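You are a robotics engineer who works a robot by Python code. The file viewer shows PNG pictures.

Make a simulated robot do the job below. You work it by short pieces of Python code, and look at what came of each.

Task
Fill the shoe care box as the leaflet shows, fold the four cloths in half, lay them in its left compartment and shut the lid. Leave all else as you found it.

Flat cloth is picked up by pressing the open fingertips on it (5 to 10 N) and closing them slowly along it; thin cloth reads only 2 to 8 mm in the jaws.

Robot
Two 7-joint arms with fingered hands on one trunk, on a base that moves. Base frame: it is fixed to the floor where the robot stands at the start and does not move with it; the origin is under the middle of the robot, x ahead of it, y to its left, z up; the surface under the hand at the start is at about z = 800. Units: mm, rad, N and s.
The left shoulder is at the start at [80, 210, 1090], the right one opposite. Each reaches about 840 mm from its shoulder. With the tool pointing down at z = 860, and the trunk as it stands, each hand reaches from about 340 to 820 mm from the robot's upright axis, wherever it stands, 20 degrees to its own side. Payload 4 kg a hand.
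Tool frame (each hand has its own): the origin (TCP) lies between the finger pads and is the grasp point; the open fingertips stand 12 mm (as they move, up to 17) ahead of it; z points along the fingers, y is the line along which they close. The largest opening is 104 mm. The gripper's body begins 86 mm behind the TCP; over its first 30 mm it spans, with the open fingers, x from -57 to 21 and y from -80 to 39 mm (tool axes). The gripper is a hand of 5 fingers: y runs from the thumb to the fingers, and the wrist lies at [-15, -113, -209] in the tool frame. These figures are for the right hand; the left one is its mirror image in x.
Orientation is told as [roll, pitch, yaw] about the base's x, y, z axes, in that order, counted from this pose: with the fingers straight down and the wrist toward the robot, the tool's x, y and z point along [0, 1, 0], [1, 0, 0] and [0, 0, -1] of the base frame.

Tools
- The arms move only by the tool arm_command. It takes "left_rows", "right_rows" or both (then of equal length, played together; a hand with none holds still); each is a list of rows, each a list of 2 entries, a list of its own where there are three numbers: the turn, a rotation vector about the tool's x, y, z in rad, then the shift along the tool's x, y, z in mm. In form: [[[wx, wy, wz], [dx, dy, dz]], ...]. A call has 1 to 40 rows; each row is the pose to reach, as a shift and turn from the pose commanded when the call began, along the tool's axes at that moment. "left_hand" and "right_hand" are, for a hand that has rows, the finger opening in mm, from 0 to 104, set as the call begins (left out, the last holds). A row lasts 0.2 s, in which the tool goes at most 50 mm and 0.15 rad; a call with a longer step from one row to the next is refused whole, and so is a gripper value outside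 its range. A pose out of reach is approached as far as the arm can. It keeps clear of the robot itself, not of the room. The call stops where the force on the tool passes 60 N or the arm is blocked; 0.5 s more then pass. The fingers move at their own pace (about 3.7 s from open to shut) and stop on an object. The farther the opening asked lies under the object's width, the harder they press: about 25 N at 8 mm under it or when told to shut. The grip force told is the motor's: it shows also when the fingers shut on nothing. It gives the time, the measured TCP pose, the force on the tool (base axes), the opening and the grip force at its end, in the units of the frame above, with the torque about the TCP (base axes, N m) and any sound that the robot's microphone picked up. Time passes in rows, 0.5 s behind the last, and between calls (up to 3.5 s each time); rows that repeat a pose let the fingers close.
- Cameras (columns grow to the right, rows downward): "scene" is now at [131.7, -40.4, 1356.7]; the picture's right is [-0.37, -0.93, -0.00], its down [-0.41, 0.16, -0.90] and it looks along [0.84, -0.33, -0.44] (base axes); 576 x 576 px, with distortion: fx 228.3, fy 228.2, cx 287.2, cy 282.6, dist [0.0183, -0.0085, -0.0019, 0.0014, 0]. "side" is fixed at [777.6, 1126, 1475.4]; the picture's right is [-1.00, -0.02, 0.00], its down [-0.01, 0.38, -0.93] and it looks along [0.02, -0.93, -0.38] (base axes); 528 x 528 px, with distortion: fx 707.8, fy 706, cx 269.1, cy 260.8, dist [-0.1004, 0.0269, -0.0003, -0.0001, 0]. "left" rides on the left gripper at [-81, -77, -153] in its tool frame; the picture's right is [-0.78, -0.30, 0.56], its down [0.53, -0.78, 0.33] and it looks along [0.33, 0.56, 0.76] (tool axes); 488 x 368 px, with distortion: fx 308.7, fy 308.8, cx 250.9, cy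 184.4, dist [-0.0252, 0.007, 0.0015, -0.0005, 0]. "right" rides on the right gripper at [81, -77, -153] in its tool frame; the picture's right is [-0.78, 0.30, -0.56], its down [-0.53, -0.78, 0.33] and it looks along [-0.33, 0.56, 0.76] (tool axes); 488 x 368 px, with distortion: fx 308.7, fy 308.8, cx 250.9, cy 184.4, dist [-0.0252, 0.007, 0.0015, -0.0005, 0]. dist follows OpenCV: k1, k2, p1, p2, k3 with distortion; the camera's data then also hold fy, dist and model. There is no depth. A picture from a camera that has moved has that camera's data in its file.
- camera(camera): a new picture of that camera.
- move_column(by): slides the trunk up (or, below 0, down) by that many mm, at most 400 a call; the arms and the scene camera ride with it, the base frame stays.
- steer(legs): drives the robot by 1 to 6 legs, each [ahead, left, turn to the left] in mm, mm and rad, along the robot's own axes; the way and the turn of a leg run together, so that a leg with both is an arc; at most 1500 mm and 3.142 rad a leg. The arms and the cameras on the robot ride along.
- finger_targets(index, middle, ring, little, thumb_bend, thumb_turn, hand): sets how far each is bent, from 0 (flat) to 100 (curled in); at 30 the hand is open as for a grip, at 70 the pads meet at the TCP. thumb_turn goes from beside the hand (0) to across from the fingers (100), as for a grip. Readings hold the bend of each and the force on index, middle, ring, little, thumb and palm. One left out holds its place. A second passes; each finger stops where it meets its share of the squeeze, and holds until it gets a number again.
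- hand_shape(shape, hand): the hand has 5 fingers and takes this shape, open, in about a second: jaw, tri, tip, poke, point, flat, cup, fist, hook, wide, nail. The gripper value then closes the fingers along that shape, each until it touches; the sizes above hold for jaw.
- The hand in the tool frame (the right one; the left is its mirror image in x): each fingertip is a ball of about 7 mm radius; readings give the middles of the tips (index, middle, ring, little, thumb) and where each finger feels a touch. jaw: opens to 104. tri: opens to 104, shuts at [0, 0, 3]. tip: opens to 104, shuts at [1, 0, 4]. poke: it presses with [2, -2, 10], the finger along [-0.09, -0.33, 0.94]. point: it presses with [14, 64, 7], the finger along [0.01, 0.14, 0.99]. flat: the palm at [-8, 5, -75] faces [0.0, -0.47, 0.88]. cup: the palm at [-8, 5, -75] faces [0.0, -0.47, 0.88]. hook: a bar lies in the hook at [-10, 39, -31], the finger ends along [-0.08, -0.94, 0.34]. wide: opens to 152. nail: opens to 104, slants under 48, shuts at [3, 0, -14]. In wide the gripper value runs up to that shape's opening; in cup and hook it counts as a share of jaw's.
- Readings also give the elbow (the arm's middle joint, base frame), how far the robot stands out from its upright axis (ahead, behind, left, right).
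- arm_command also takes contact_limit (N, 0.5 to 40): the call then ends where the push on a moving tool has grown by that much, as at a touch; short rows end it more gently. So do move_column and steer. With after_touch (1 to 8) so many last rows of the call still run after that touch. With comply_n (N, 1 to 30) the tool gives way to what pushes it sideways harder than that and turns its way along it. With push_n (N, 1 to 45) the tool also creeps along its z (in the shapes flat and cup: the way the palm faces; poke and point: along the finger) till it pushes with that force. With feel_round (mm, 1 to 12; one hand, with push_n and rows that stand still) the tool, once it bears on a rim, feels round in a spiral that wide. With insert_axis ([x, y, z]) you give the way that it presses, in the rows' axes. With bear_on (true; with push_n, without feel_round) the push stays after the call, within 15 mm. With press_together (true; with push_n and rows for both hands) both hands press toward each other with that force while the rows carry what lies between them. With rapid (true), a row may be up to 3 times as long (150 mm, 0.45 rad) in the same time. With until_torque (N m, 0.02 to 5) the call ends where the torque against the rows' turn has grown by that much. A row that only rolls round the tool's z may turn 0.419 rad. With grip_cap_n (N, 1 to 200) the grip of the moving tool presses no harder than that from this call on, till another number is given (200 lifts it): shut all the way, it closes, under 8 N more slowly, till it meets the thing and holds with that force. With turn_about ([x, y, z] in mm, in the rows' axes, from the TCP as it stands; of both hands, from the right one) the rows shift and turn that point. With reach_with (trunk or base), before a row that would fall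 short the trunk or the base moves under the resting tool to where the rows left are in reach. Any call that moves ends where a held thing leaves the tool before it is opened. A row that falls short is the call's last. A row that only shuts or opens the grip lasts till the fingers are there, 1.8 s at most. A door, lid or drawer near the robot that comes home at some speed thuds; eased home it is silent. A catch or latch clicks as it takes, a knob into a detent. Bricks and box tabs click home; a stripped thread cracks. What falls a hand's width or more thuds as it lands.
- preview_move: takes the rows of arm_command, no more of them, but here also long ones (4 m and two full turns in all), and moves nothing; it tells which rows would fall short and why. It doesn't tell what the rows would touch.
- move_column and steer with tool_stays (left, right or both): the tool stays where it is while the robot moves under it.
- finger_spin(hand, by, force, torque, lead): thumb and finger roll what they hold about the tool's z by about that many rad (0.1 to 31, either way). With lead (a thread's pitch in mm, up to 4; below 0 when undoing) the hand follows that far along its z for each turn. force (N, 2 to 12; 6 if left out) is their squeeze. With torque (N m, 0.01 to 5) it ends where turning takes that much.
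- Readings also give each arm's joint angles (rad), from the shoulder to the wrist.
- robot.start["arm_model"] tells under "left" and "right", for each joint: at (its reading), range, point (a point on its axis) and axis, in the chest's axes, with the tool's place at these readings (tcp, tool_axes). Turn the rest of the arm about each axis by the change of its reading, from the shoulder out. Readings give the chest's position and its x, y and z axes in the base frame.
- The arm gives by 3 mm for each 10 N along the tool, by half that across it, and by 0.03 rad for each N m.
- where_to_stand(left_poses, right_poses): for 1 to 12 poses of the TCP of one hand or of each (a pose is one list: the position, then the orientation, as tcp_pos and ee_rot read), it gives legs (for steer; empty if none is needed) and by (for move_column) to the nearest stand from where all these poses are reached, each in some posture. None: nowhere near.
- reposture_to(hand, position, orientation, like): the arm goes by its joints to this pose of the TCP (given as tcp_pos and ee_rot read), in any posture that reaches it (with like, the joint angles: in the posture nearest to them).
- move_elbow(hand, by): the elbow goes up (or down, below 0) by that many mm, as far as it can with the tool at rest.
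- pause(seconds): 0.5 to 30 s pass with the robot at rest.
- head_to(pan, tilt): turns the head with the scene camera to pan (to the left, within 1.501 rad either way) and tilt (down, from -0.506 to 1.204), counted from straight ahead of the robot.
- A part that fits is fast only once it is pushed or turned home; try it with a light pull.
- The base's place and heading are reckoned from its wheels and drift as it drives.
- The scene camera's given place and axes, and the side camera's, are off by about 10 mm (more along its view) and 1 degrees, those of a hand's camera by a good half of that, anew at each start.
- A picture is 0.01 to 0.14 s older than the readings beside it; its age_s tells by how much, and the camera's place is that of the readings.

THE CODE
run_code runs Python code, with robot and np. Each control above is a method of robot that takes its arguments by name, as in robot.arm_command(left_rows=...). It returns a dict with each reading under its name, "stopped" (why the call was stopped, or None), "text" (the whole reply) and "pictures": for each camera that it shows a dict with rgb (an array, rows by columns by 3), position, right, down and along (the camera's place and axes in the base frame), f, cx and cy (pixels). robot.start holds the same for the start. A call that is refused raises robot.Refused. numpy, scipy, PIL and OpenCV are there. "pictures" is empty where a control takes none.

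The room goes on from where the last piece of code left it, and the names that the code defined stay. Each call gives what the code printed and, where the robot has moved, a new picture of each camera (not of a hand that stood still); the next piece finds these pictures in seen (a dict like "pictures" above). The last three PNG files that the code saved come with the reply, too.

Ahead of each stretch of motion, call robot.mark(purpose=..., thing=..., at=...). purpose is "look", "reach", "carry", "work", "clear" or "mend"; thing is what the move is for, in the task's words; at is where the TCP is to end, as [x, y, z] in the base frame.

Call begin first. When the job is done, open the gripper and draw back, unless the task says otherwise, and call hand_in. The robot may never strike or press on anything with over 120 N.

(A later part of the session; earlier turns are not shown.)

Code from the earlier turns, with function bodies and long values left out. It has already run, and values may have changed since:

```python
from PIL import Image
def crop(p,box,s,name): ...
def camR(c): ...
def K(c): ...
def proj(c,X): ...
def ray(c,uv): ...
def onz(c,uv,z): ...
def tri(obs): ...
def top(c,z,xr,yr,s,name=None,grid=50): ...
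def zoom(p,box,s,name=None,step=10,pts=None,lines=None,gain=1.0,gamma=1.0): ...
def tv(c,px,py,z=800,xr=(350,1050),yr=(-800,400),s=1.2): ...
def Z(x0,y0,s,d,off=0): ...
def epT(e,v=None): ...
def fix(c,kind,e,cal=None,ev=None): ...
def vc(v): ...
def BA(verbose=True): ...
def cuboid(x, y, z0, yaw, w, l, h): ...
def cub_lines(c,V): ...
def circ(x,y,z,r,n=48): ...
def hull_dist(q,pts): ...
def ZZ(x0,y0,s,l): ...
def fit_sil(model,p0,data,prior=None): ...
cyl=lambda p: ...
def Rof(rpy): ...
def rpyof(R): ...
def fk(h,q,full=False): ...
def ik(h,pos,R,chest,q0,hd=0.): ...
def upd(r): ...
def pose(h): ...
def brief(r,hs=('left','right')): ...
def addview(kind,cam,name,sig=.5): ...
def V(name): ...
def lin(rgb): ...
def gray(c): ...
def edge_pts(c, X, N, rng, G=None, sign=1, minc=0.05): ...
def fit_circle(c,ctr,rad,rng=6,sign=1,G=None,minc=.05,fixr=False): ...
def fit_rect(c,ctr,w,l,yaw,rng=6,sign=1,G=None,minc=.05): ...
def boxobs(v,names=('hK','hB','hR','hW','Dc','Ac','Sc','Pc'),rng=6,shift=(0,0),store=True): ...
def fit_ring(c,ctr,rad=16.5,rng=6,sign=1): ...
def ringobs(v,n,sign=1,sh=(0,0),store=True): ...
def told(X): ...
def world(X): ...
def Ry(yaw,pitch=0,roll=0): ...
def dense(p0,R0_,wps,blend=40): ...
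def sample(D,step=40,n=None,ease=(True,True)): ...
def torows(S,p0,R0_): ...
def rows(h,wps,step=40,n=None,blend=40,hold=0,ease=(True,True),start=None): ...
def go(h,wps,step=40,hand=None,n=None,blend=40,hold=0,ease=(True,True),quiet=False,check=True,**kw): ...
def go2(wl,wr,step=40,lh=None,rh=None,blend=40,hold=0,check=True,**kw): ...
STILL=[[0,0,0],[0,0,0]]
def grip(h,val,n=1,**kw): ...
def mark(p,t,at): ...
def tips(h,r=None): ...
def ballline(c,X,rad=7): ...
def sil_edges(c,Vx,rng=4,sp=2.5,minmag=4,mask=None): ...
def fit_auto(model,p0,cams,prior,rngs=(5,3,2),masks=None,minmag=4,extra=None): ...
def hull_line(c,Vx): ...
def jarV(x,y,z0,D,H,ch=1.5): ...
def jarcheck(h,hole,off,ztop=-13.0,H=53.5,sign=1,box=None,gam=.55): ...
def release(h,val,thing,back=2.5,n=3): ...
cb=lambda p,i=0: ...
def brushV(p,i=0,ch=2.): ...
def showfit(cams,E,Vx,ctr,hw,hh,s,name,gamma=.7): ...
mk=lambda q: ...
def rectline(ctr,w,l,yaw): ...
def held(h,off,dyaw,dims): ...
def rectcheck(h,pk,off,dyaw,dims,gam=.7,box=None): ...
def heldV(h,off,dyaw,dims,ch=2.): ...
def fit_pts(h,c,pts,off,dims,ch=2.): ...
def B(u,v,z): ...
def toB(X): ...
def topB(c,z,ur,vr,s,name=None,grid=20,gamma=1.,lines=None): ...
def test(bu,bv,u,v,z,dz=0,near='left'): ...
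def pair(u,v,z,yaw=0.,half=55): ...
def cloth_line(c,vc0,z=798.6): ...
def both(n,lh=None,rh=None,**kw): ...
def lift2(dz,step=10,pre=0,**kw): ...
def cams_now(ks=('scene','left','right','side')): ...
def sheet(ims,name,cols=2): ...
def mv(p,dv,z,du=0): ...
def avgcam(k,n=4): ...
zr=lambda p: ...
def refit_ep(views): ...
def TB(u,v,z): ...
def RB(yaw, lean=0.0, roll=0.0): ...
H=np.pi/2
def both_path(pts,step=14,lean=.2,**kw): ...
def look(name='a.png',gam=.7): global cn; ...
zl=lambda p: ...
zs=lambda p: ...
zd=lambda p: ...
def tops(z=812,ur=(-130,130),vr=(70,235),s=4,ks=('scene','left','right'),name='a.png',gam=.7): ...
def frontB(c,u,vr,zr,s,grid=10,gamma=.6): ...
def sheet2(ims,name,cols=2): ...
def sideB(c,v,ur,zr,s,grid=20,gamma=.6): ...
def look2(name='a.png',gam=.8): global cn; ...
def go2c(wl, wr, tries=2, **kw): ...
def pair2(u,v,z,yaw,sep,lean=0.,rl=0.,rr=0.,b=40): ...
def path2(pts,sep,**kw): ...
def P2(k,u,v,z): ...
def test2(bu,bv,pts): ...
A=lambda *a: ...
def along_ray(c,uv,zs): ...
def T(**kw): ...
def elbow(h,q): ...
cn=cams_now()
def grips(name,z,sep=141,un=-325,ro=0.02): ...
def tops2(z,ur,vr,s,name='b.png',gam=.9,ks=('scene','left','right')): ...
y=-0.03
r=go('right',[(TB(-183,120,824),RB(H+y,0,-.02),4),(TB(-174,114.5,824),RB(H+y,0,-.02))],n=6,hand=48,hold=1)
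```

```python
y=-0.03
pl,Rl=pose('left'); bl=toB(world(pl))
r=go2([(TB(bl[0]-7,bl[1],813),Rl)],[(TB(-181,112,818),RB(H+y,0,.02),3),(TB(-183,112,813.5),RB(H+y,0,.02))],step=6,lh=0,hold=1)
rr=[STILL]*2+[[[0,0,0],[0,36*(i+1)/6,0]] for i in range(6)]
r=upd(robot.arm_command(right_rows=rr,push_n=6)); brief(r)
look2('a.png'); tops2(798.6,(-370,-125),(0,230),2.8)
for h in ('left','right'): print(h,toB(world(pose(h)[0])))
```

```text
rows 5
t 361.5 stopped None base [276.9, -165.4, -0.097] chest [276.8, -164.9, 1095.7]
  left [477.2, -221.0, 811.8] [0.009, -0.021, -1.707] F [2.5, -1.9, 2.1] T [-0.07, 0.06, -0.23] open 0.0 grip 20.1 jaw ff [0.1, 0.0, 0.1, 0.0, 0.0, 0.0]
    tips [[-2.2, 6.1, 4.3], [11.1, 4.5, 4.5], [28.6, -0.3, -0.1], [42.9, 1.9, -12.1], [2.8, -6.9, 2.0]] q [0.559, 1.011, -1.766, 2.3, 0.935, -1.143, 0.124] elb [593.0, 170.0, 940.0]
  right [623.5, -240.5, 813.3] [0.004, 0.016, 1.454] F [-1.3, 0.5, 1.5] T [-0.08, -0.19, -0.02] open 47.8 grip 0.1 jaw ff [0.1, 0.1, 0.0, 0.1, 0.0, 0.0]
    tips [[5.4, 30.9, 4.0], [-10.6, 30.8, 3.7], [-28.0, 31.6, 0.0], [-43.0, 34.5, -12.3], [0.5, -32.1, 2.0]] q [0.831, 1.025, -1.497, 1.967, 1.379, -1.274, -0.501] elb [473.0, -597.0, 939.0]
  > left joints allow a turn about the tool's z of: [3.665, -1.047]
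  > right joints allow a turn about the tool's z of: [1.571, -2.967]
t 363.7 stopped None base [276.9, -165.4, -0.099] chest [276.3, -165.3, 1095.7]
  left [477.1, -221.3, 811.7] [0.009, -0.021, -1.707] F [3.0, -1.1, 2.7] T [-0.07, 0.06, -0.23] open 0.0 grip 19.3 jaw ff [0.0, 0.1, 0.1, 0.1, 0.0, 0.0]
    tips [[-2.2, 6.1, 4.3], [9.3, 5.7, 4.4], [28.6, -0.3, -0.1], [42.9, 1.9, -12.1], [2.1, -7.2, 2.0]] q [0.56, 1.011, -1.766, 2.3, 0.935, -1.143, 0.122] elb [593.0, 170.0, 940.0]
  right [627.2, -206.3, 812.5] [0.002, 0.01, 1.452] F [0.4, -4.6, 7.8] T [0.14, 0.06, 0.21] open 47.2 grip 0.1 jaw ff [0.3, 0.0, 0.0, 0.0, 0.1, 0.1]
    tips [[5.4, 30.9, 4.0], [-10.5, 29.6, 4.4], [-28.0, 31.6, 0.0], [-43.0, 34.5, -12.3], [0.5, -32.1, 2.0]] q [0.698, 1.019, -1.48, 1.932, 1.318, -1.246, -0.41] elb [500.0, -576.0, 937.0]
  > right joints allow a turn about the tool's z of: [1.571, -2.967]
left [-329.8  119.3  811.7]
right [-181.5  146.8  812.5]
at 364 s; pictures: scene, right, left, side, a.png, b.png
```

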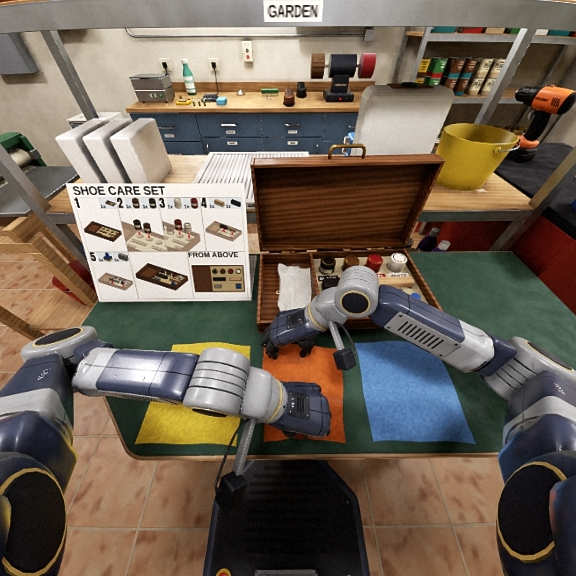

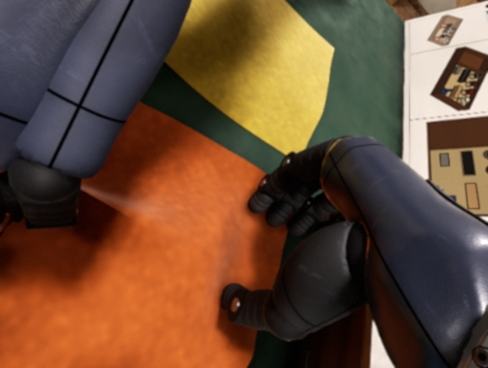

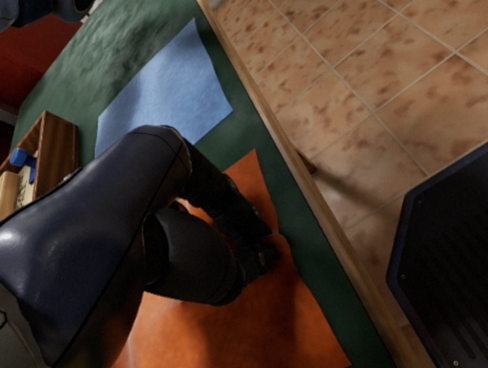

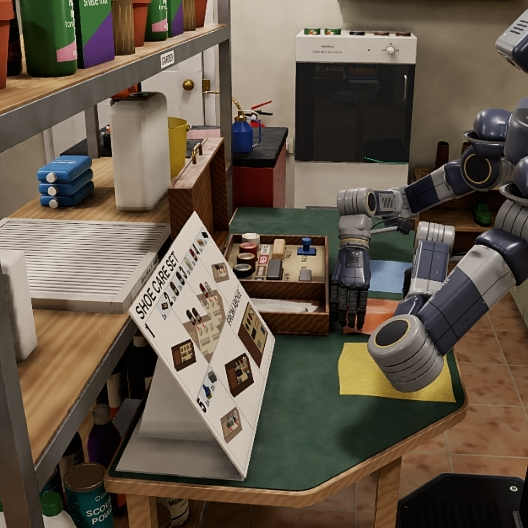

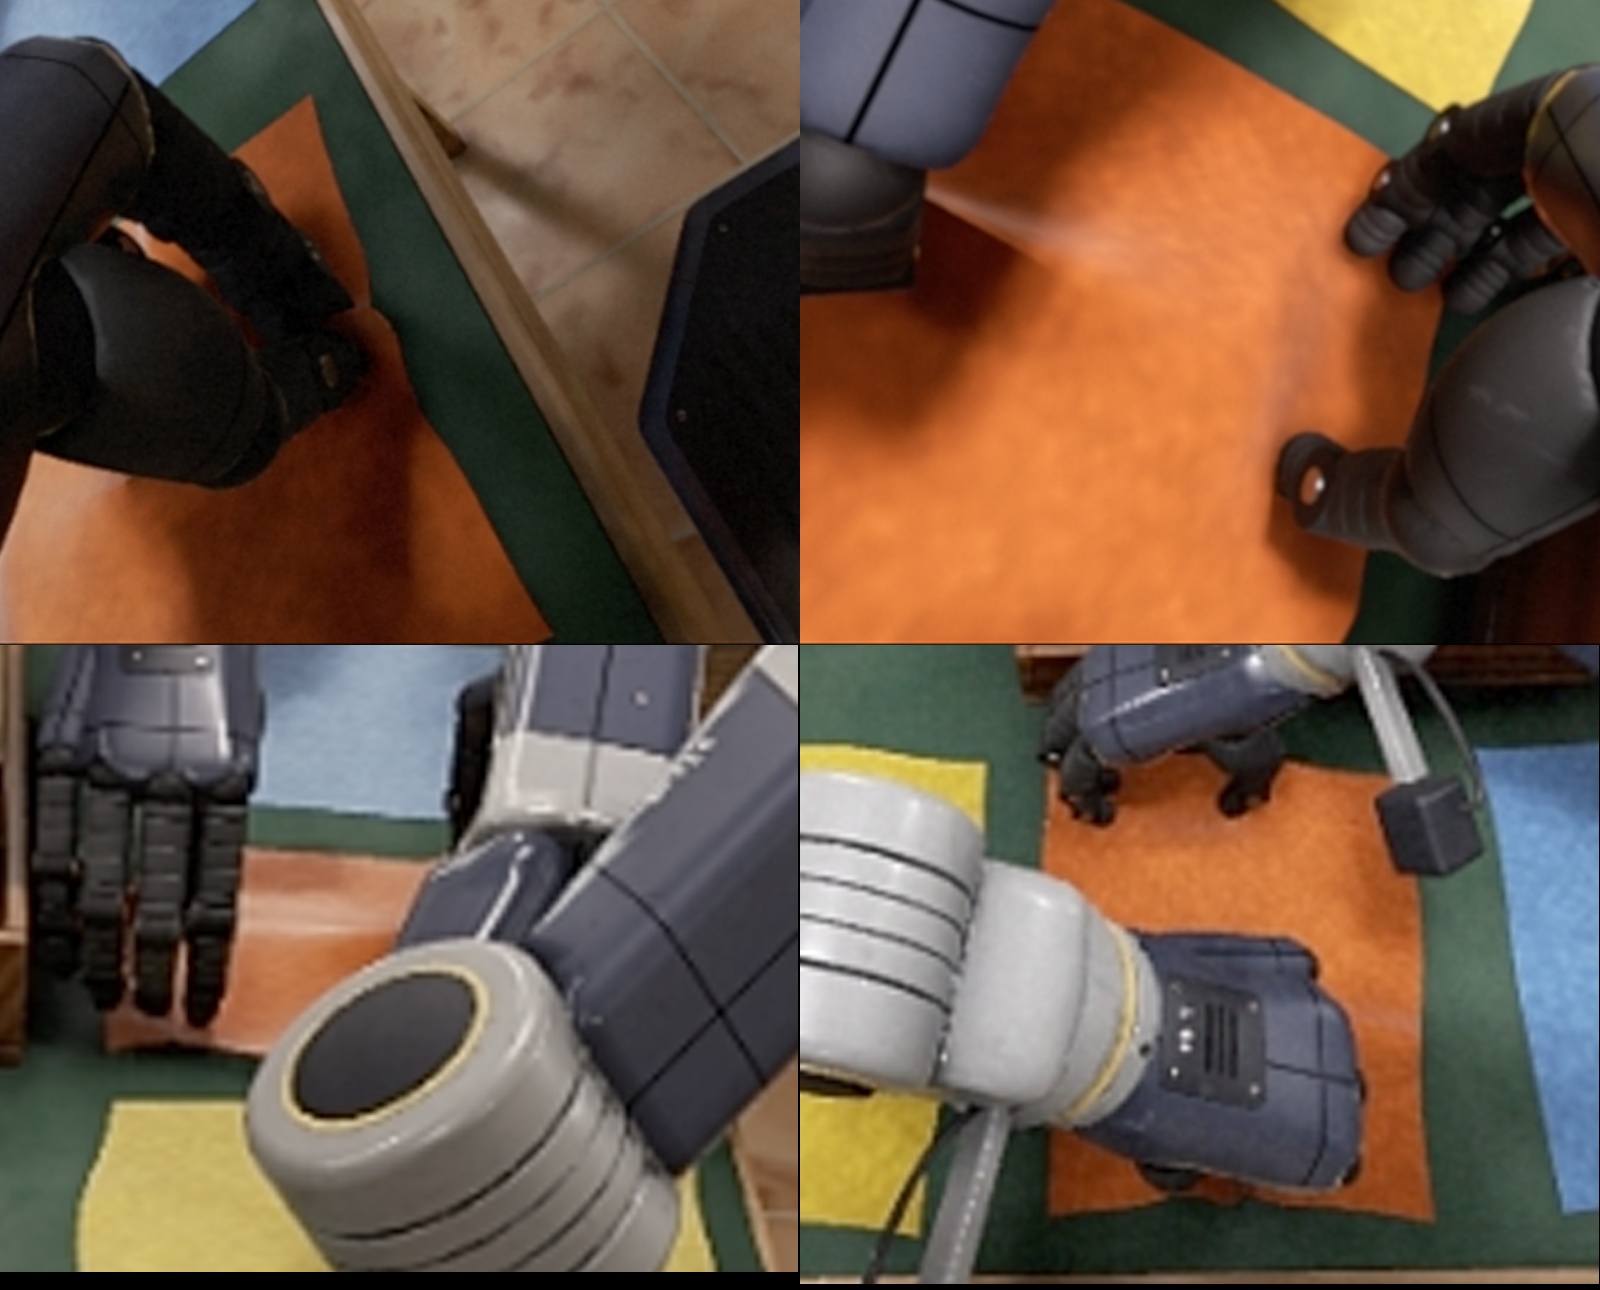

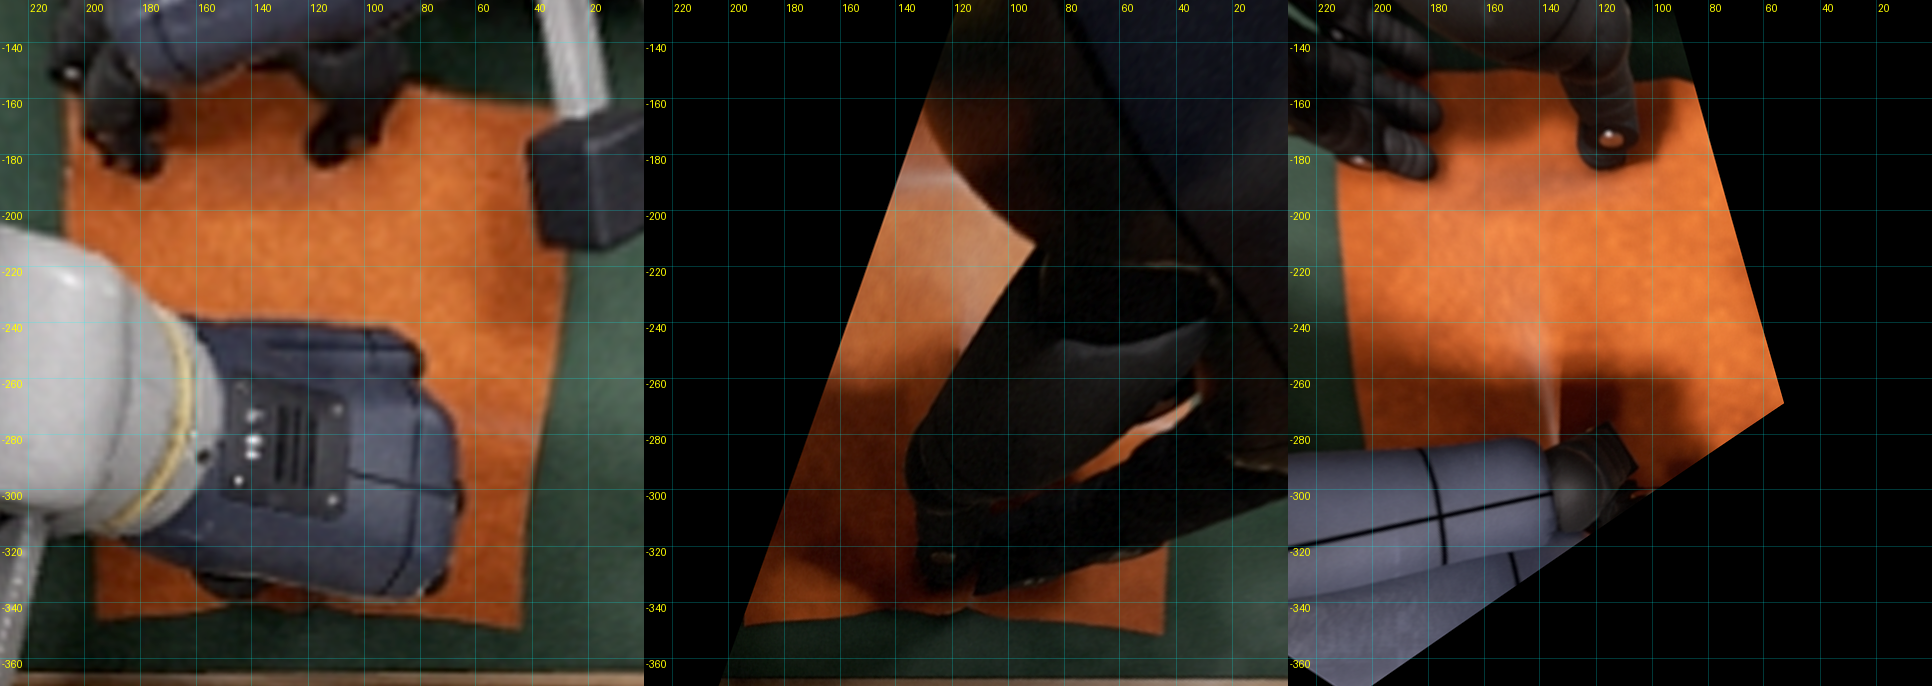

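```python
mark('reach','orange cloth',B(-178,119,813))
y=-0.03
r=go2([(TB(-330,119.3,836),RB(-H-.03))],[(TB(-181,146,830),RB(H+y,0.03,0),6),(TB(-179,119,832),RB(H+y,0.05,-.02))],step=8)
look2('a.png'); tops2(799.5,(-370,-125),(0,230),2.8)
for h in ('left','right'): print(h,toB(world(pose(h)[0])))
```

```text
rows 8
t 365.9 stopped None base [276.9, -165.4, -0.097] chest [276.6, -165.0, 1095.6]
  left [475.1, -220.9, 835.4] [0.0, -0.002, -1.69] F [-1.1, -1.2, -1.6] T [0.06, -0.13, -0.16] open 0.0 grip 19.7 jaw ff [0.1, 0.1, 0.0, 0.0, 0.1, 0.0]
    tips [[-2.2, 6.1, 4.3], [9.3, 5.7, 4.4], [28.6, -0.3, -0.1], [42.9, 1.9, -12.1], [2.1, -7.2, 2.0]] q [0.48, 1.052, -1.641, 2.327, 1.007, -1.236, 0.201] elb [607.0, 155.0, 948.0]
  right [627.4, -233.1, 829.9] [-0.051, -0.016, 1.459] F [0.2, 1.2, 2.2] T [-0.21, 0.13, 0.19] open 47.6 grip 0.0 jaw ff [0.1, 0.0, 0.0, 0.1, 0.0, 0.0]
    tips [[5.4, 30.9, 4.0], [-10.8, 30.4, 3.7], [-28.0, 31.6, 0.0], [-43.0, 34.5, -12.3], [0.5, -32.1, 2.0]] q [0.819, 1.023, -1.454, 2.005, 1.356, -1.272, -0.489] elb [475.0, -594.0, 938.0]
  > left joints allow a turn about the tool's z of: [3.665, -1.047]
  > right joints allow a turn about the tool's z of: [1.571, -3.142]
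left [-331.8  119.5  835.4]
right [-179.   120.1  829.9]
at 366 s; pictures: scene, right, left, side, a.png, b.png
```

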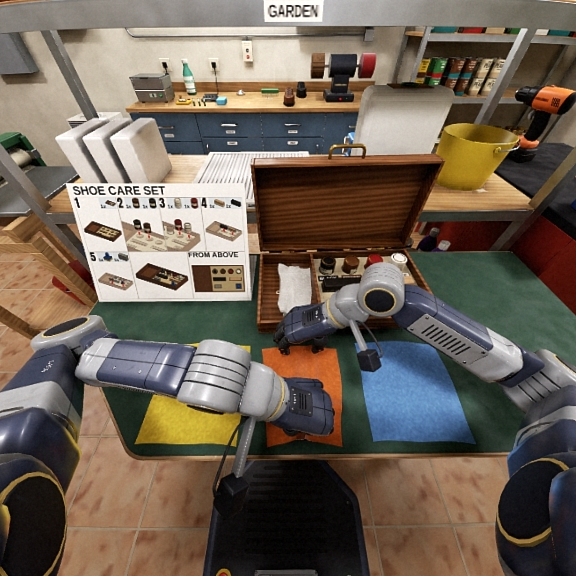

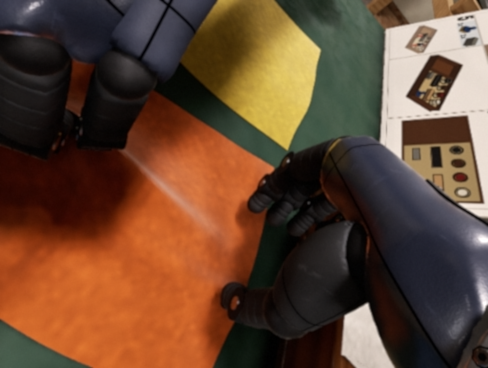

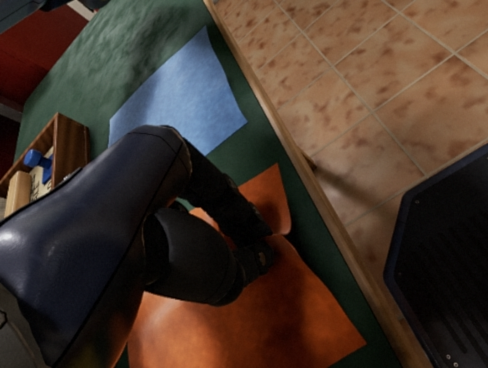

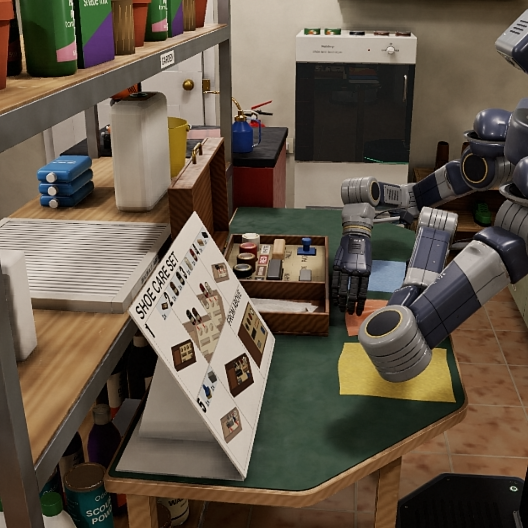

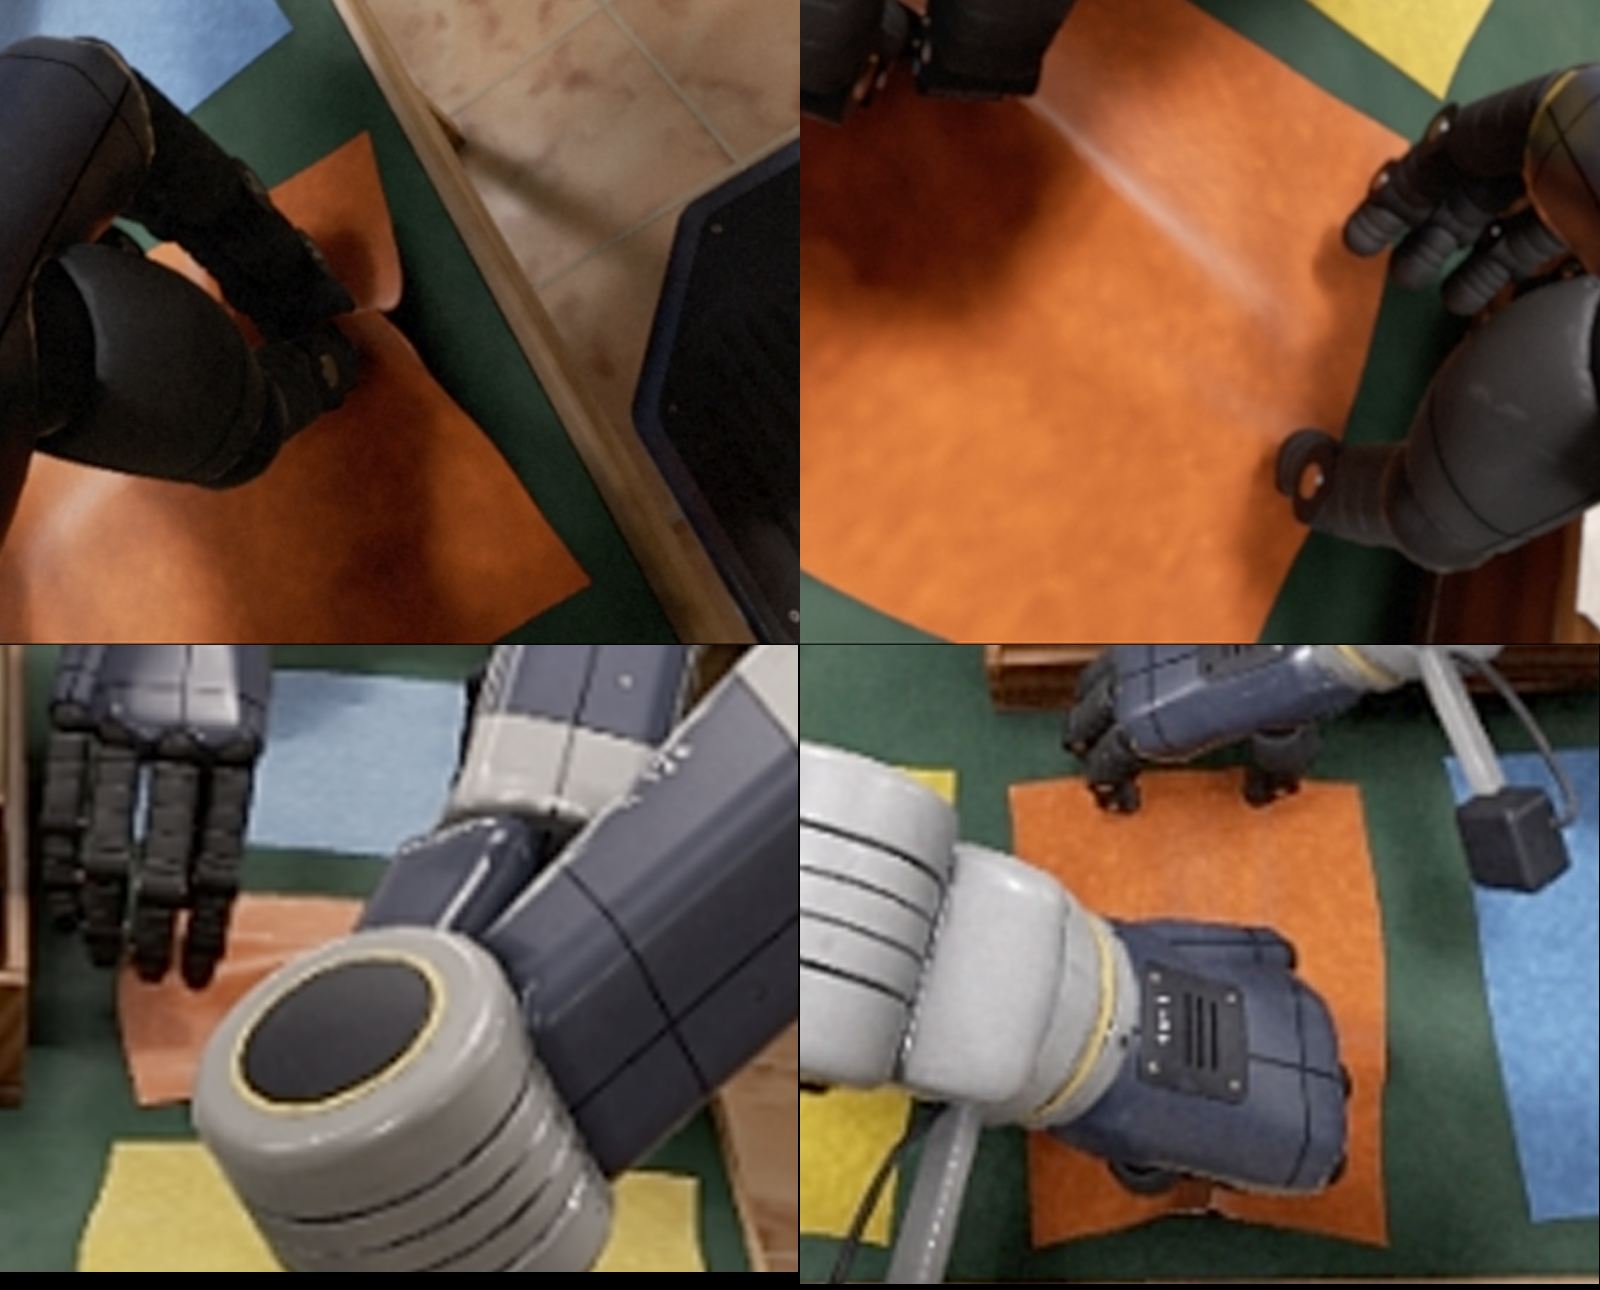

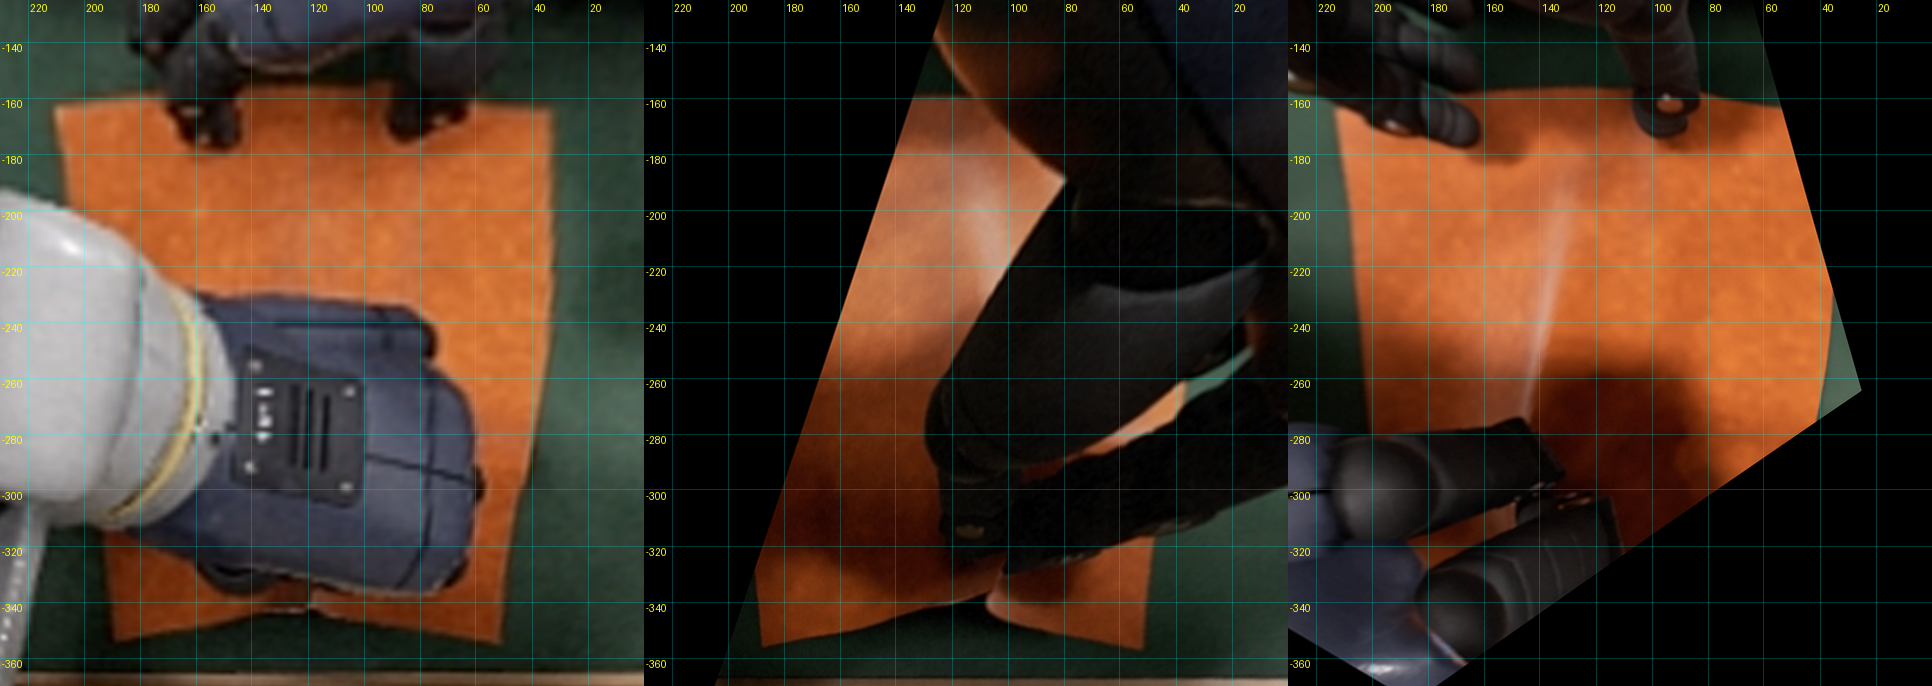

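```python
y=0.0
r=go('right',[(TB(-182,121.5,813.5),RB(H+y,0.03,-.025))],n=4)
mark('work','orange cloth',B(-182,121.5,812))
r=upd(robot.arm_command(right_rows=[STILL]*3,push_n=7)); brief(r,('right',))
r=upd(robot.arm_command(right_rows=[STILL]*6,right_hand=14,push_n=7,grip_cap_n=20)); brief(r)
look2('a.png'); tops2(799.5,(-370,-125),(0,230),2.8)
```

```text
rows 4
t 367.0 stopped None base [276.9, -165.4, -0.099] chest [276.6, -164.9, 1095.6]
  right [624.5, -231.3, 813.7] [-0.033, -0.023, 1.489] F [0.3, 0.3, 1.5] T [-0.14, 0.05, 0.12] open 47.6 grip 0.0 jaw ff [0.1, 0.1, 0.0, 0.0, 0.0, 0.1]
    tips [[5.4, 30.9, 4.0], [-10.8, 30.4, 3.7], [-28.0, 31.6, 0.0], [-43.0, 34.5, -12.3], [0.5, -32.1, 2.0]] q [0.833, 0.986, -1.492, 1.976, 1.358, -1.257, -0.555] elb [469.0, -592.0, 929.0]
  > right joints allow a turn about the tool's z of: [1.571, -2.967]
t 367.8 stopped None base [276.9, -165.4, -0.099] chest [276.1, -164.8, 1095.8]
  right [624.3, -231.3, 812.6] [-0.037, -0.021, 1.489] F [1.3, 0.8, 6.5] T [-0.38, 0.19, 0.2] open 47.6 grip 0.1 jaw ff [0.0, 0.0, 0.0, 0.0, 0.0, 0.0]
    tips [[5.4, 30.9, 4.0], [-10.8, 30.4, 3.7], [-28.0, 31.6, 0.0], [-43.0, 34.5, -12.3], [0.5, -32.1, 2.0]] q [0.834, 0.983, -1.497, 1.976, 1.353, -1.255, -0.555] elb [468.0, -592.0, 928.0]
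  > right joints allow a turn about the tool's z of: [1.571, -2.967]
t 370.5 stopped None base [276.9, -165.4, -0.099] chest [276.0, -164.8, 1095.7]
  left [474.8, -220.8, 835.0] [0.0, 0.0, -1.681] F [-0.8, -0.6, -1.1] T [0.0, -0.1, -0.15] open 0.0 grip 20.1 jaw ff [0.0, 0.0, 0.0, 0.0, 0.1, 0.0]
    tips [[-2.2, 6.1, 4.3], [9.3, 5.7, 4.4], [28.6, -0.3, -0.1], [42.9, 1.9, -12.1], [2.1, -7.2, 2.0]] q [0.48, 1.049, -1.644, 2.327, 0.998, -1.239, 0.211] elb [607.0, 155.0, 948.0]
  right [625.1, -230.1, 811.3] [-0.037, -0.028, 1.487] F [-0.1, -0.6, 9.0] T [0.09, -0.09, 0.01] open 7.6 grip 0.4 jaw ff [1.1, 0.0, 0.0, 0.0, 1.0, 0.1]
    tips [[5.8, 7.6, 2.8], [-10.3, 10.9, 3.5], [-27.7, 5.4, 0.1], [-42.4, 6.0, -11.5], [0.3, -6.9, 2.1]] q [0.836, 0.977, -1.499, 1.972, 1.349, -1.25, -0.562] elb [467.0, -591.0, 927.0]
  > right_touch: [[8.8, 7.6, 11.5], -, -, -, [3.7, -9.6, 11.1]]
  > right joints allow a turn about the tool's z of: [1.571, -2.967]
at 371 s; pictures: scene, right, side, a.png, b.png
```

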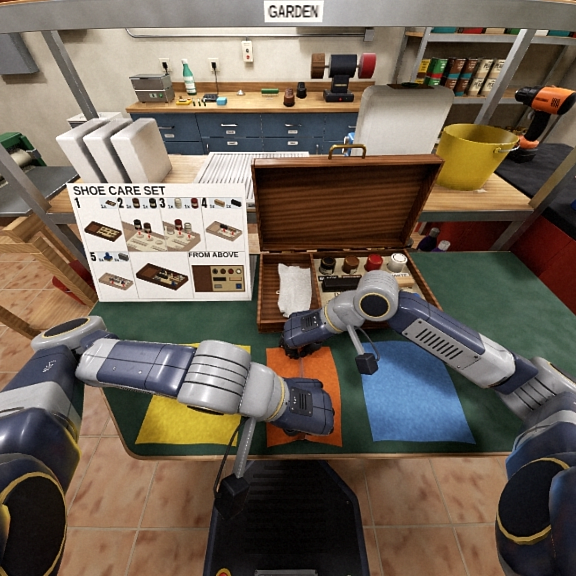

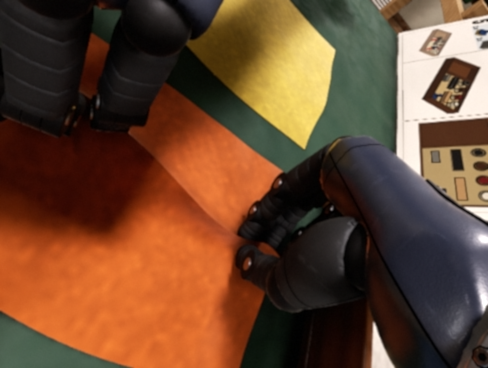

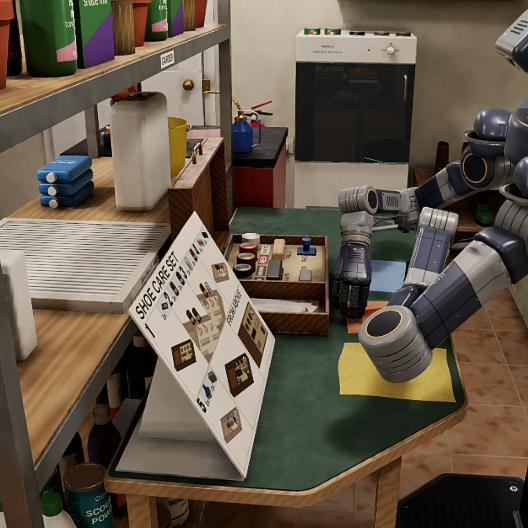

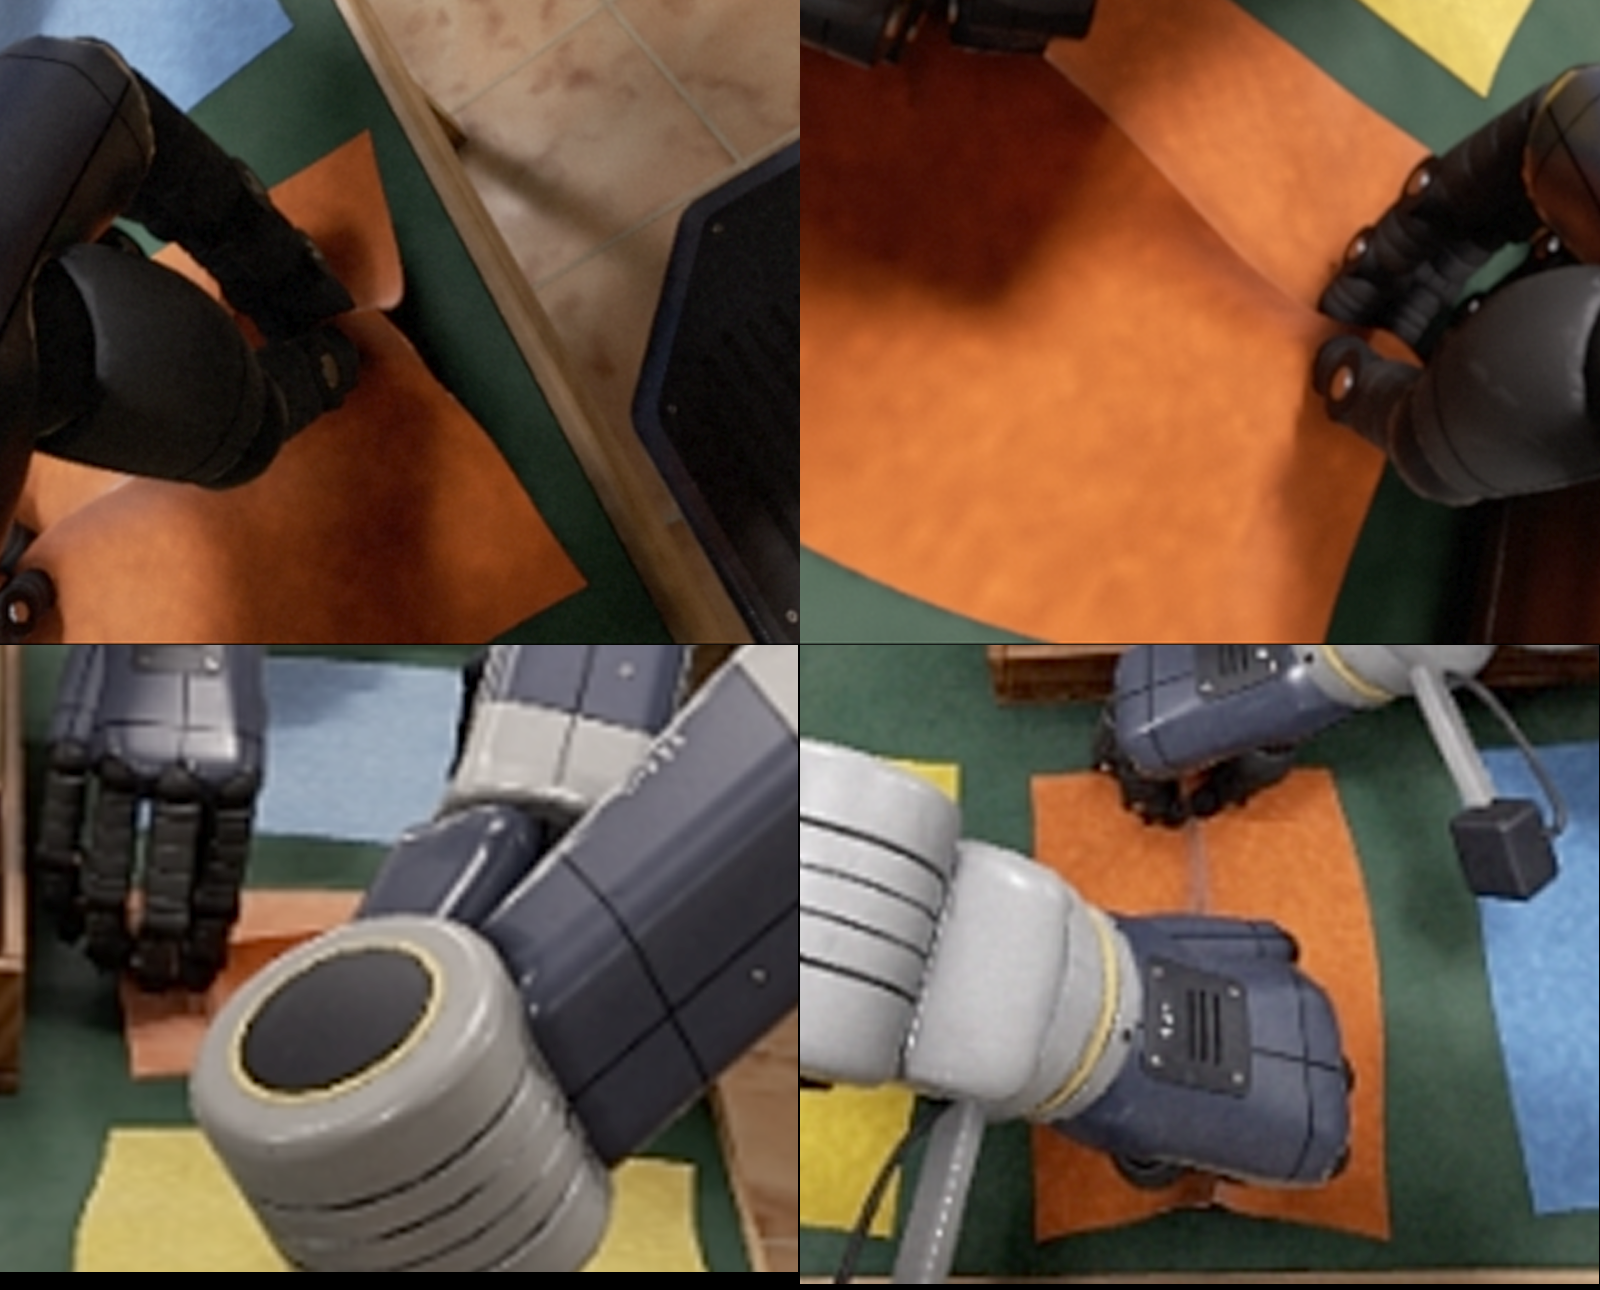

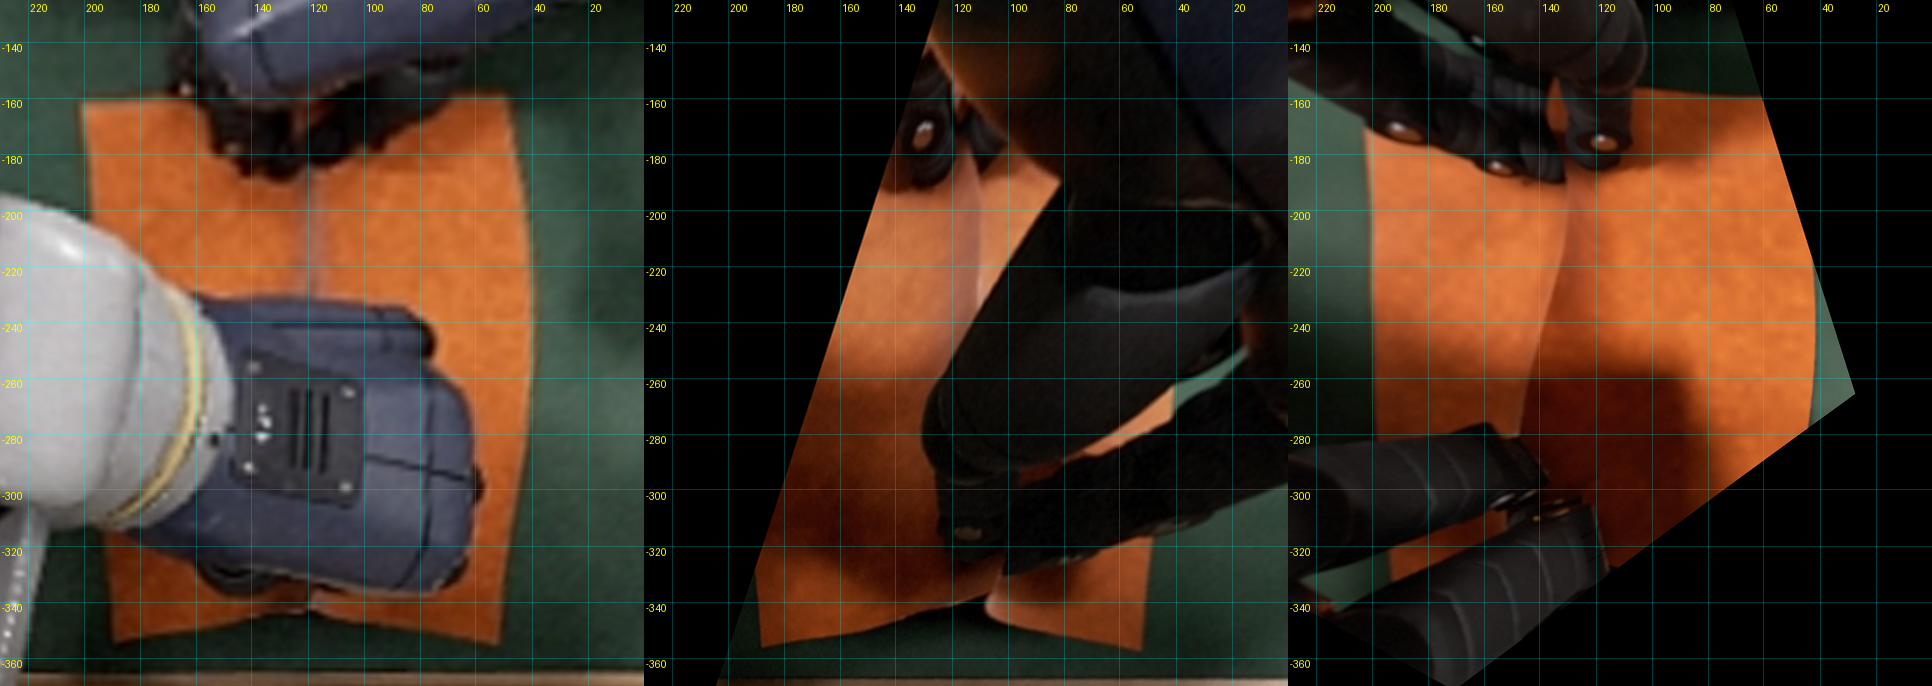

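```python
r=upd(robot.arm_command(right_rows=[STILL]*3,right_hand=0,push_n=5)); brief(r,('right',))
r=upd(robot.arm_command(right_rows=[[[0,0,0],[0,0,-26*(i+1)/4]] for i in range(4)])); brief(r,('right',))
SEP=150; 
mark('carry','orange cloth',B(-77,22,945))
r=path2([(-257,121,945,0.02,0.05,0,0,35)],SEP,step=24)
look2('a.png')
```

```text
t 371.8 stopped None base [276.8, -165.4, -0.099] chest [275.8, -165.0, 1095.7]
  right [623.2, -230.7, 811.9] [-0.031, -0.026, 1.491] F [-3.9, -1.5, 6.1] T [0.04, -0.07, 0.0] open 1.8 grip 19.6 jaw ff [3.6, 0.1, 0.1, 0.1, 0.1, 0.0]
    tips [[4.5, 6.5, 4.4], [-11.3, 8.3, 2.9], [-27.7, 1.9, 0.3], [-42.5, 4.4, -11.9], [0.0, -5.7, 1.9]] q [0.836, 0.977, -1.497, 1.972, 1.356, -1.255, -0.56] elb [468.0, -591.0, 927.0]
  > right_touch: [[7.6, 8.2, 12.0], -, -, -, -]
  > right joints allow a turn about the tool's z of: [1.571, -2.967]
t 373.2 stopped None base [276.9, -165.4, -0.099] chest [276.6, -164.9, 1095.6]
  right [623.6, -231.5, 836.4] [-0.035, -0.023, 1.489] F [0.5, -0.1, 1.6] T [-0.09, 0.1, 0.1] open 0.0 grip 19.6 jaw ff [0.1, 0.0, 0.0, 0.0, 0.0, 0.0]
    tips [[11.5, 6.4, 5.2], [-11.0, 4.7, 2.6], [-27.7, 0.6, -0.2], [-43.6, 2.5, -12.4], [2.4, -2.7, 1.1]] q [0.806, 1.026, -1.426, 1.998, 1.4, -1.299, -0.511] elb [478.0, -593.0, 938.0]
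  > right joints allow a turn about the tool's z of: [1.571, -2.967]
rows 7
t 375.1 stopped None base [276.9, -165.4, -0.099] chest [276.8, -165.0, 1094.8]
  left [474.8, -221.1, 945.2] [-0.002, -0.002, -1.641] F [-0.7, -0.7, -1.3] T [0.17, -0.08, -0.13] open 0.0 grip 20.3 jaw ff [0.0, 0.1, 0.0, 0.1, 0.0, 0.0]
    tips [[-2.2, 6.1, 4.3], [9.3, 5.7, 4.4], [28.6, -0.3, -0.1], [42.9, 1.9, -12.1], [2.1, -7.2, 2.0]] q [0.269, 1.339, -1.119, 2.334, 1.422, -1.473, 0.438] elb [655.0, 106.0, 1018.0]
  right [625.3, -230.9, 945.1] [-0.044, 0.002, 1.506] F [0.2, 0.8, 0.3] T [-0.08, 0.12, 0.0] open 0.0 grip 20.4 jaw ff [0.0, 0.1, 0.0, 0.0, 0.0, 0.0]
    tips [[11.5, 6.4, 5.2], [-10.6, 5.3, 2.8], [-28.8, -0.1, 0.3], [-43.6, 2.5, -12.4], [1.3, -2.5, 1.8]] q [0.656, 1.3, -1.119, 1.983, 1.66, -1.464, -0.333] elb [533.0, -589.0, 1007.0]
  > left joints allow a turn about the tool's z of: [1.745, -0.349]
  > right joints allow a turn about the tool's z of: [1.745, -2.618]
at 376 s; pictures: scene, right, left, side, a.png
```

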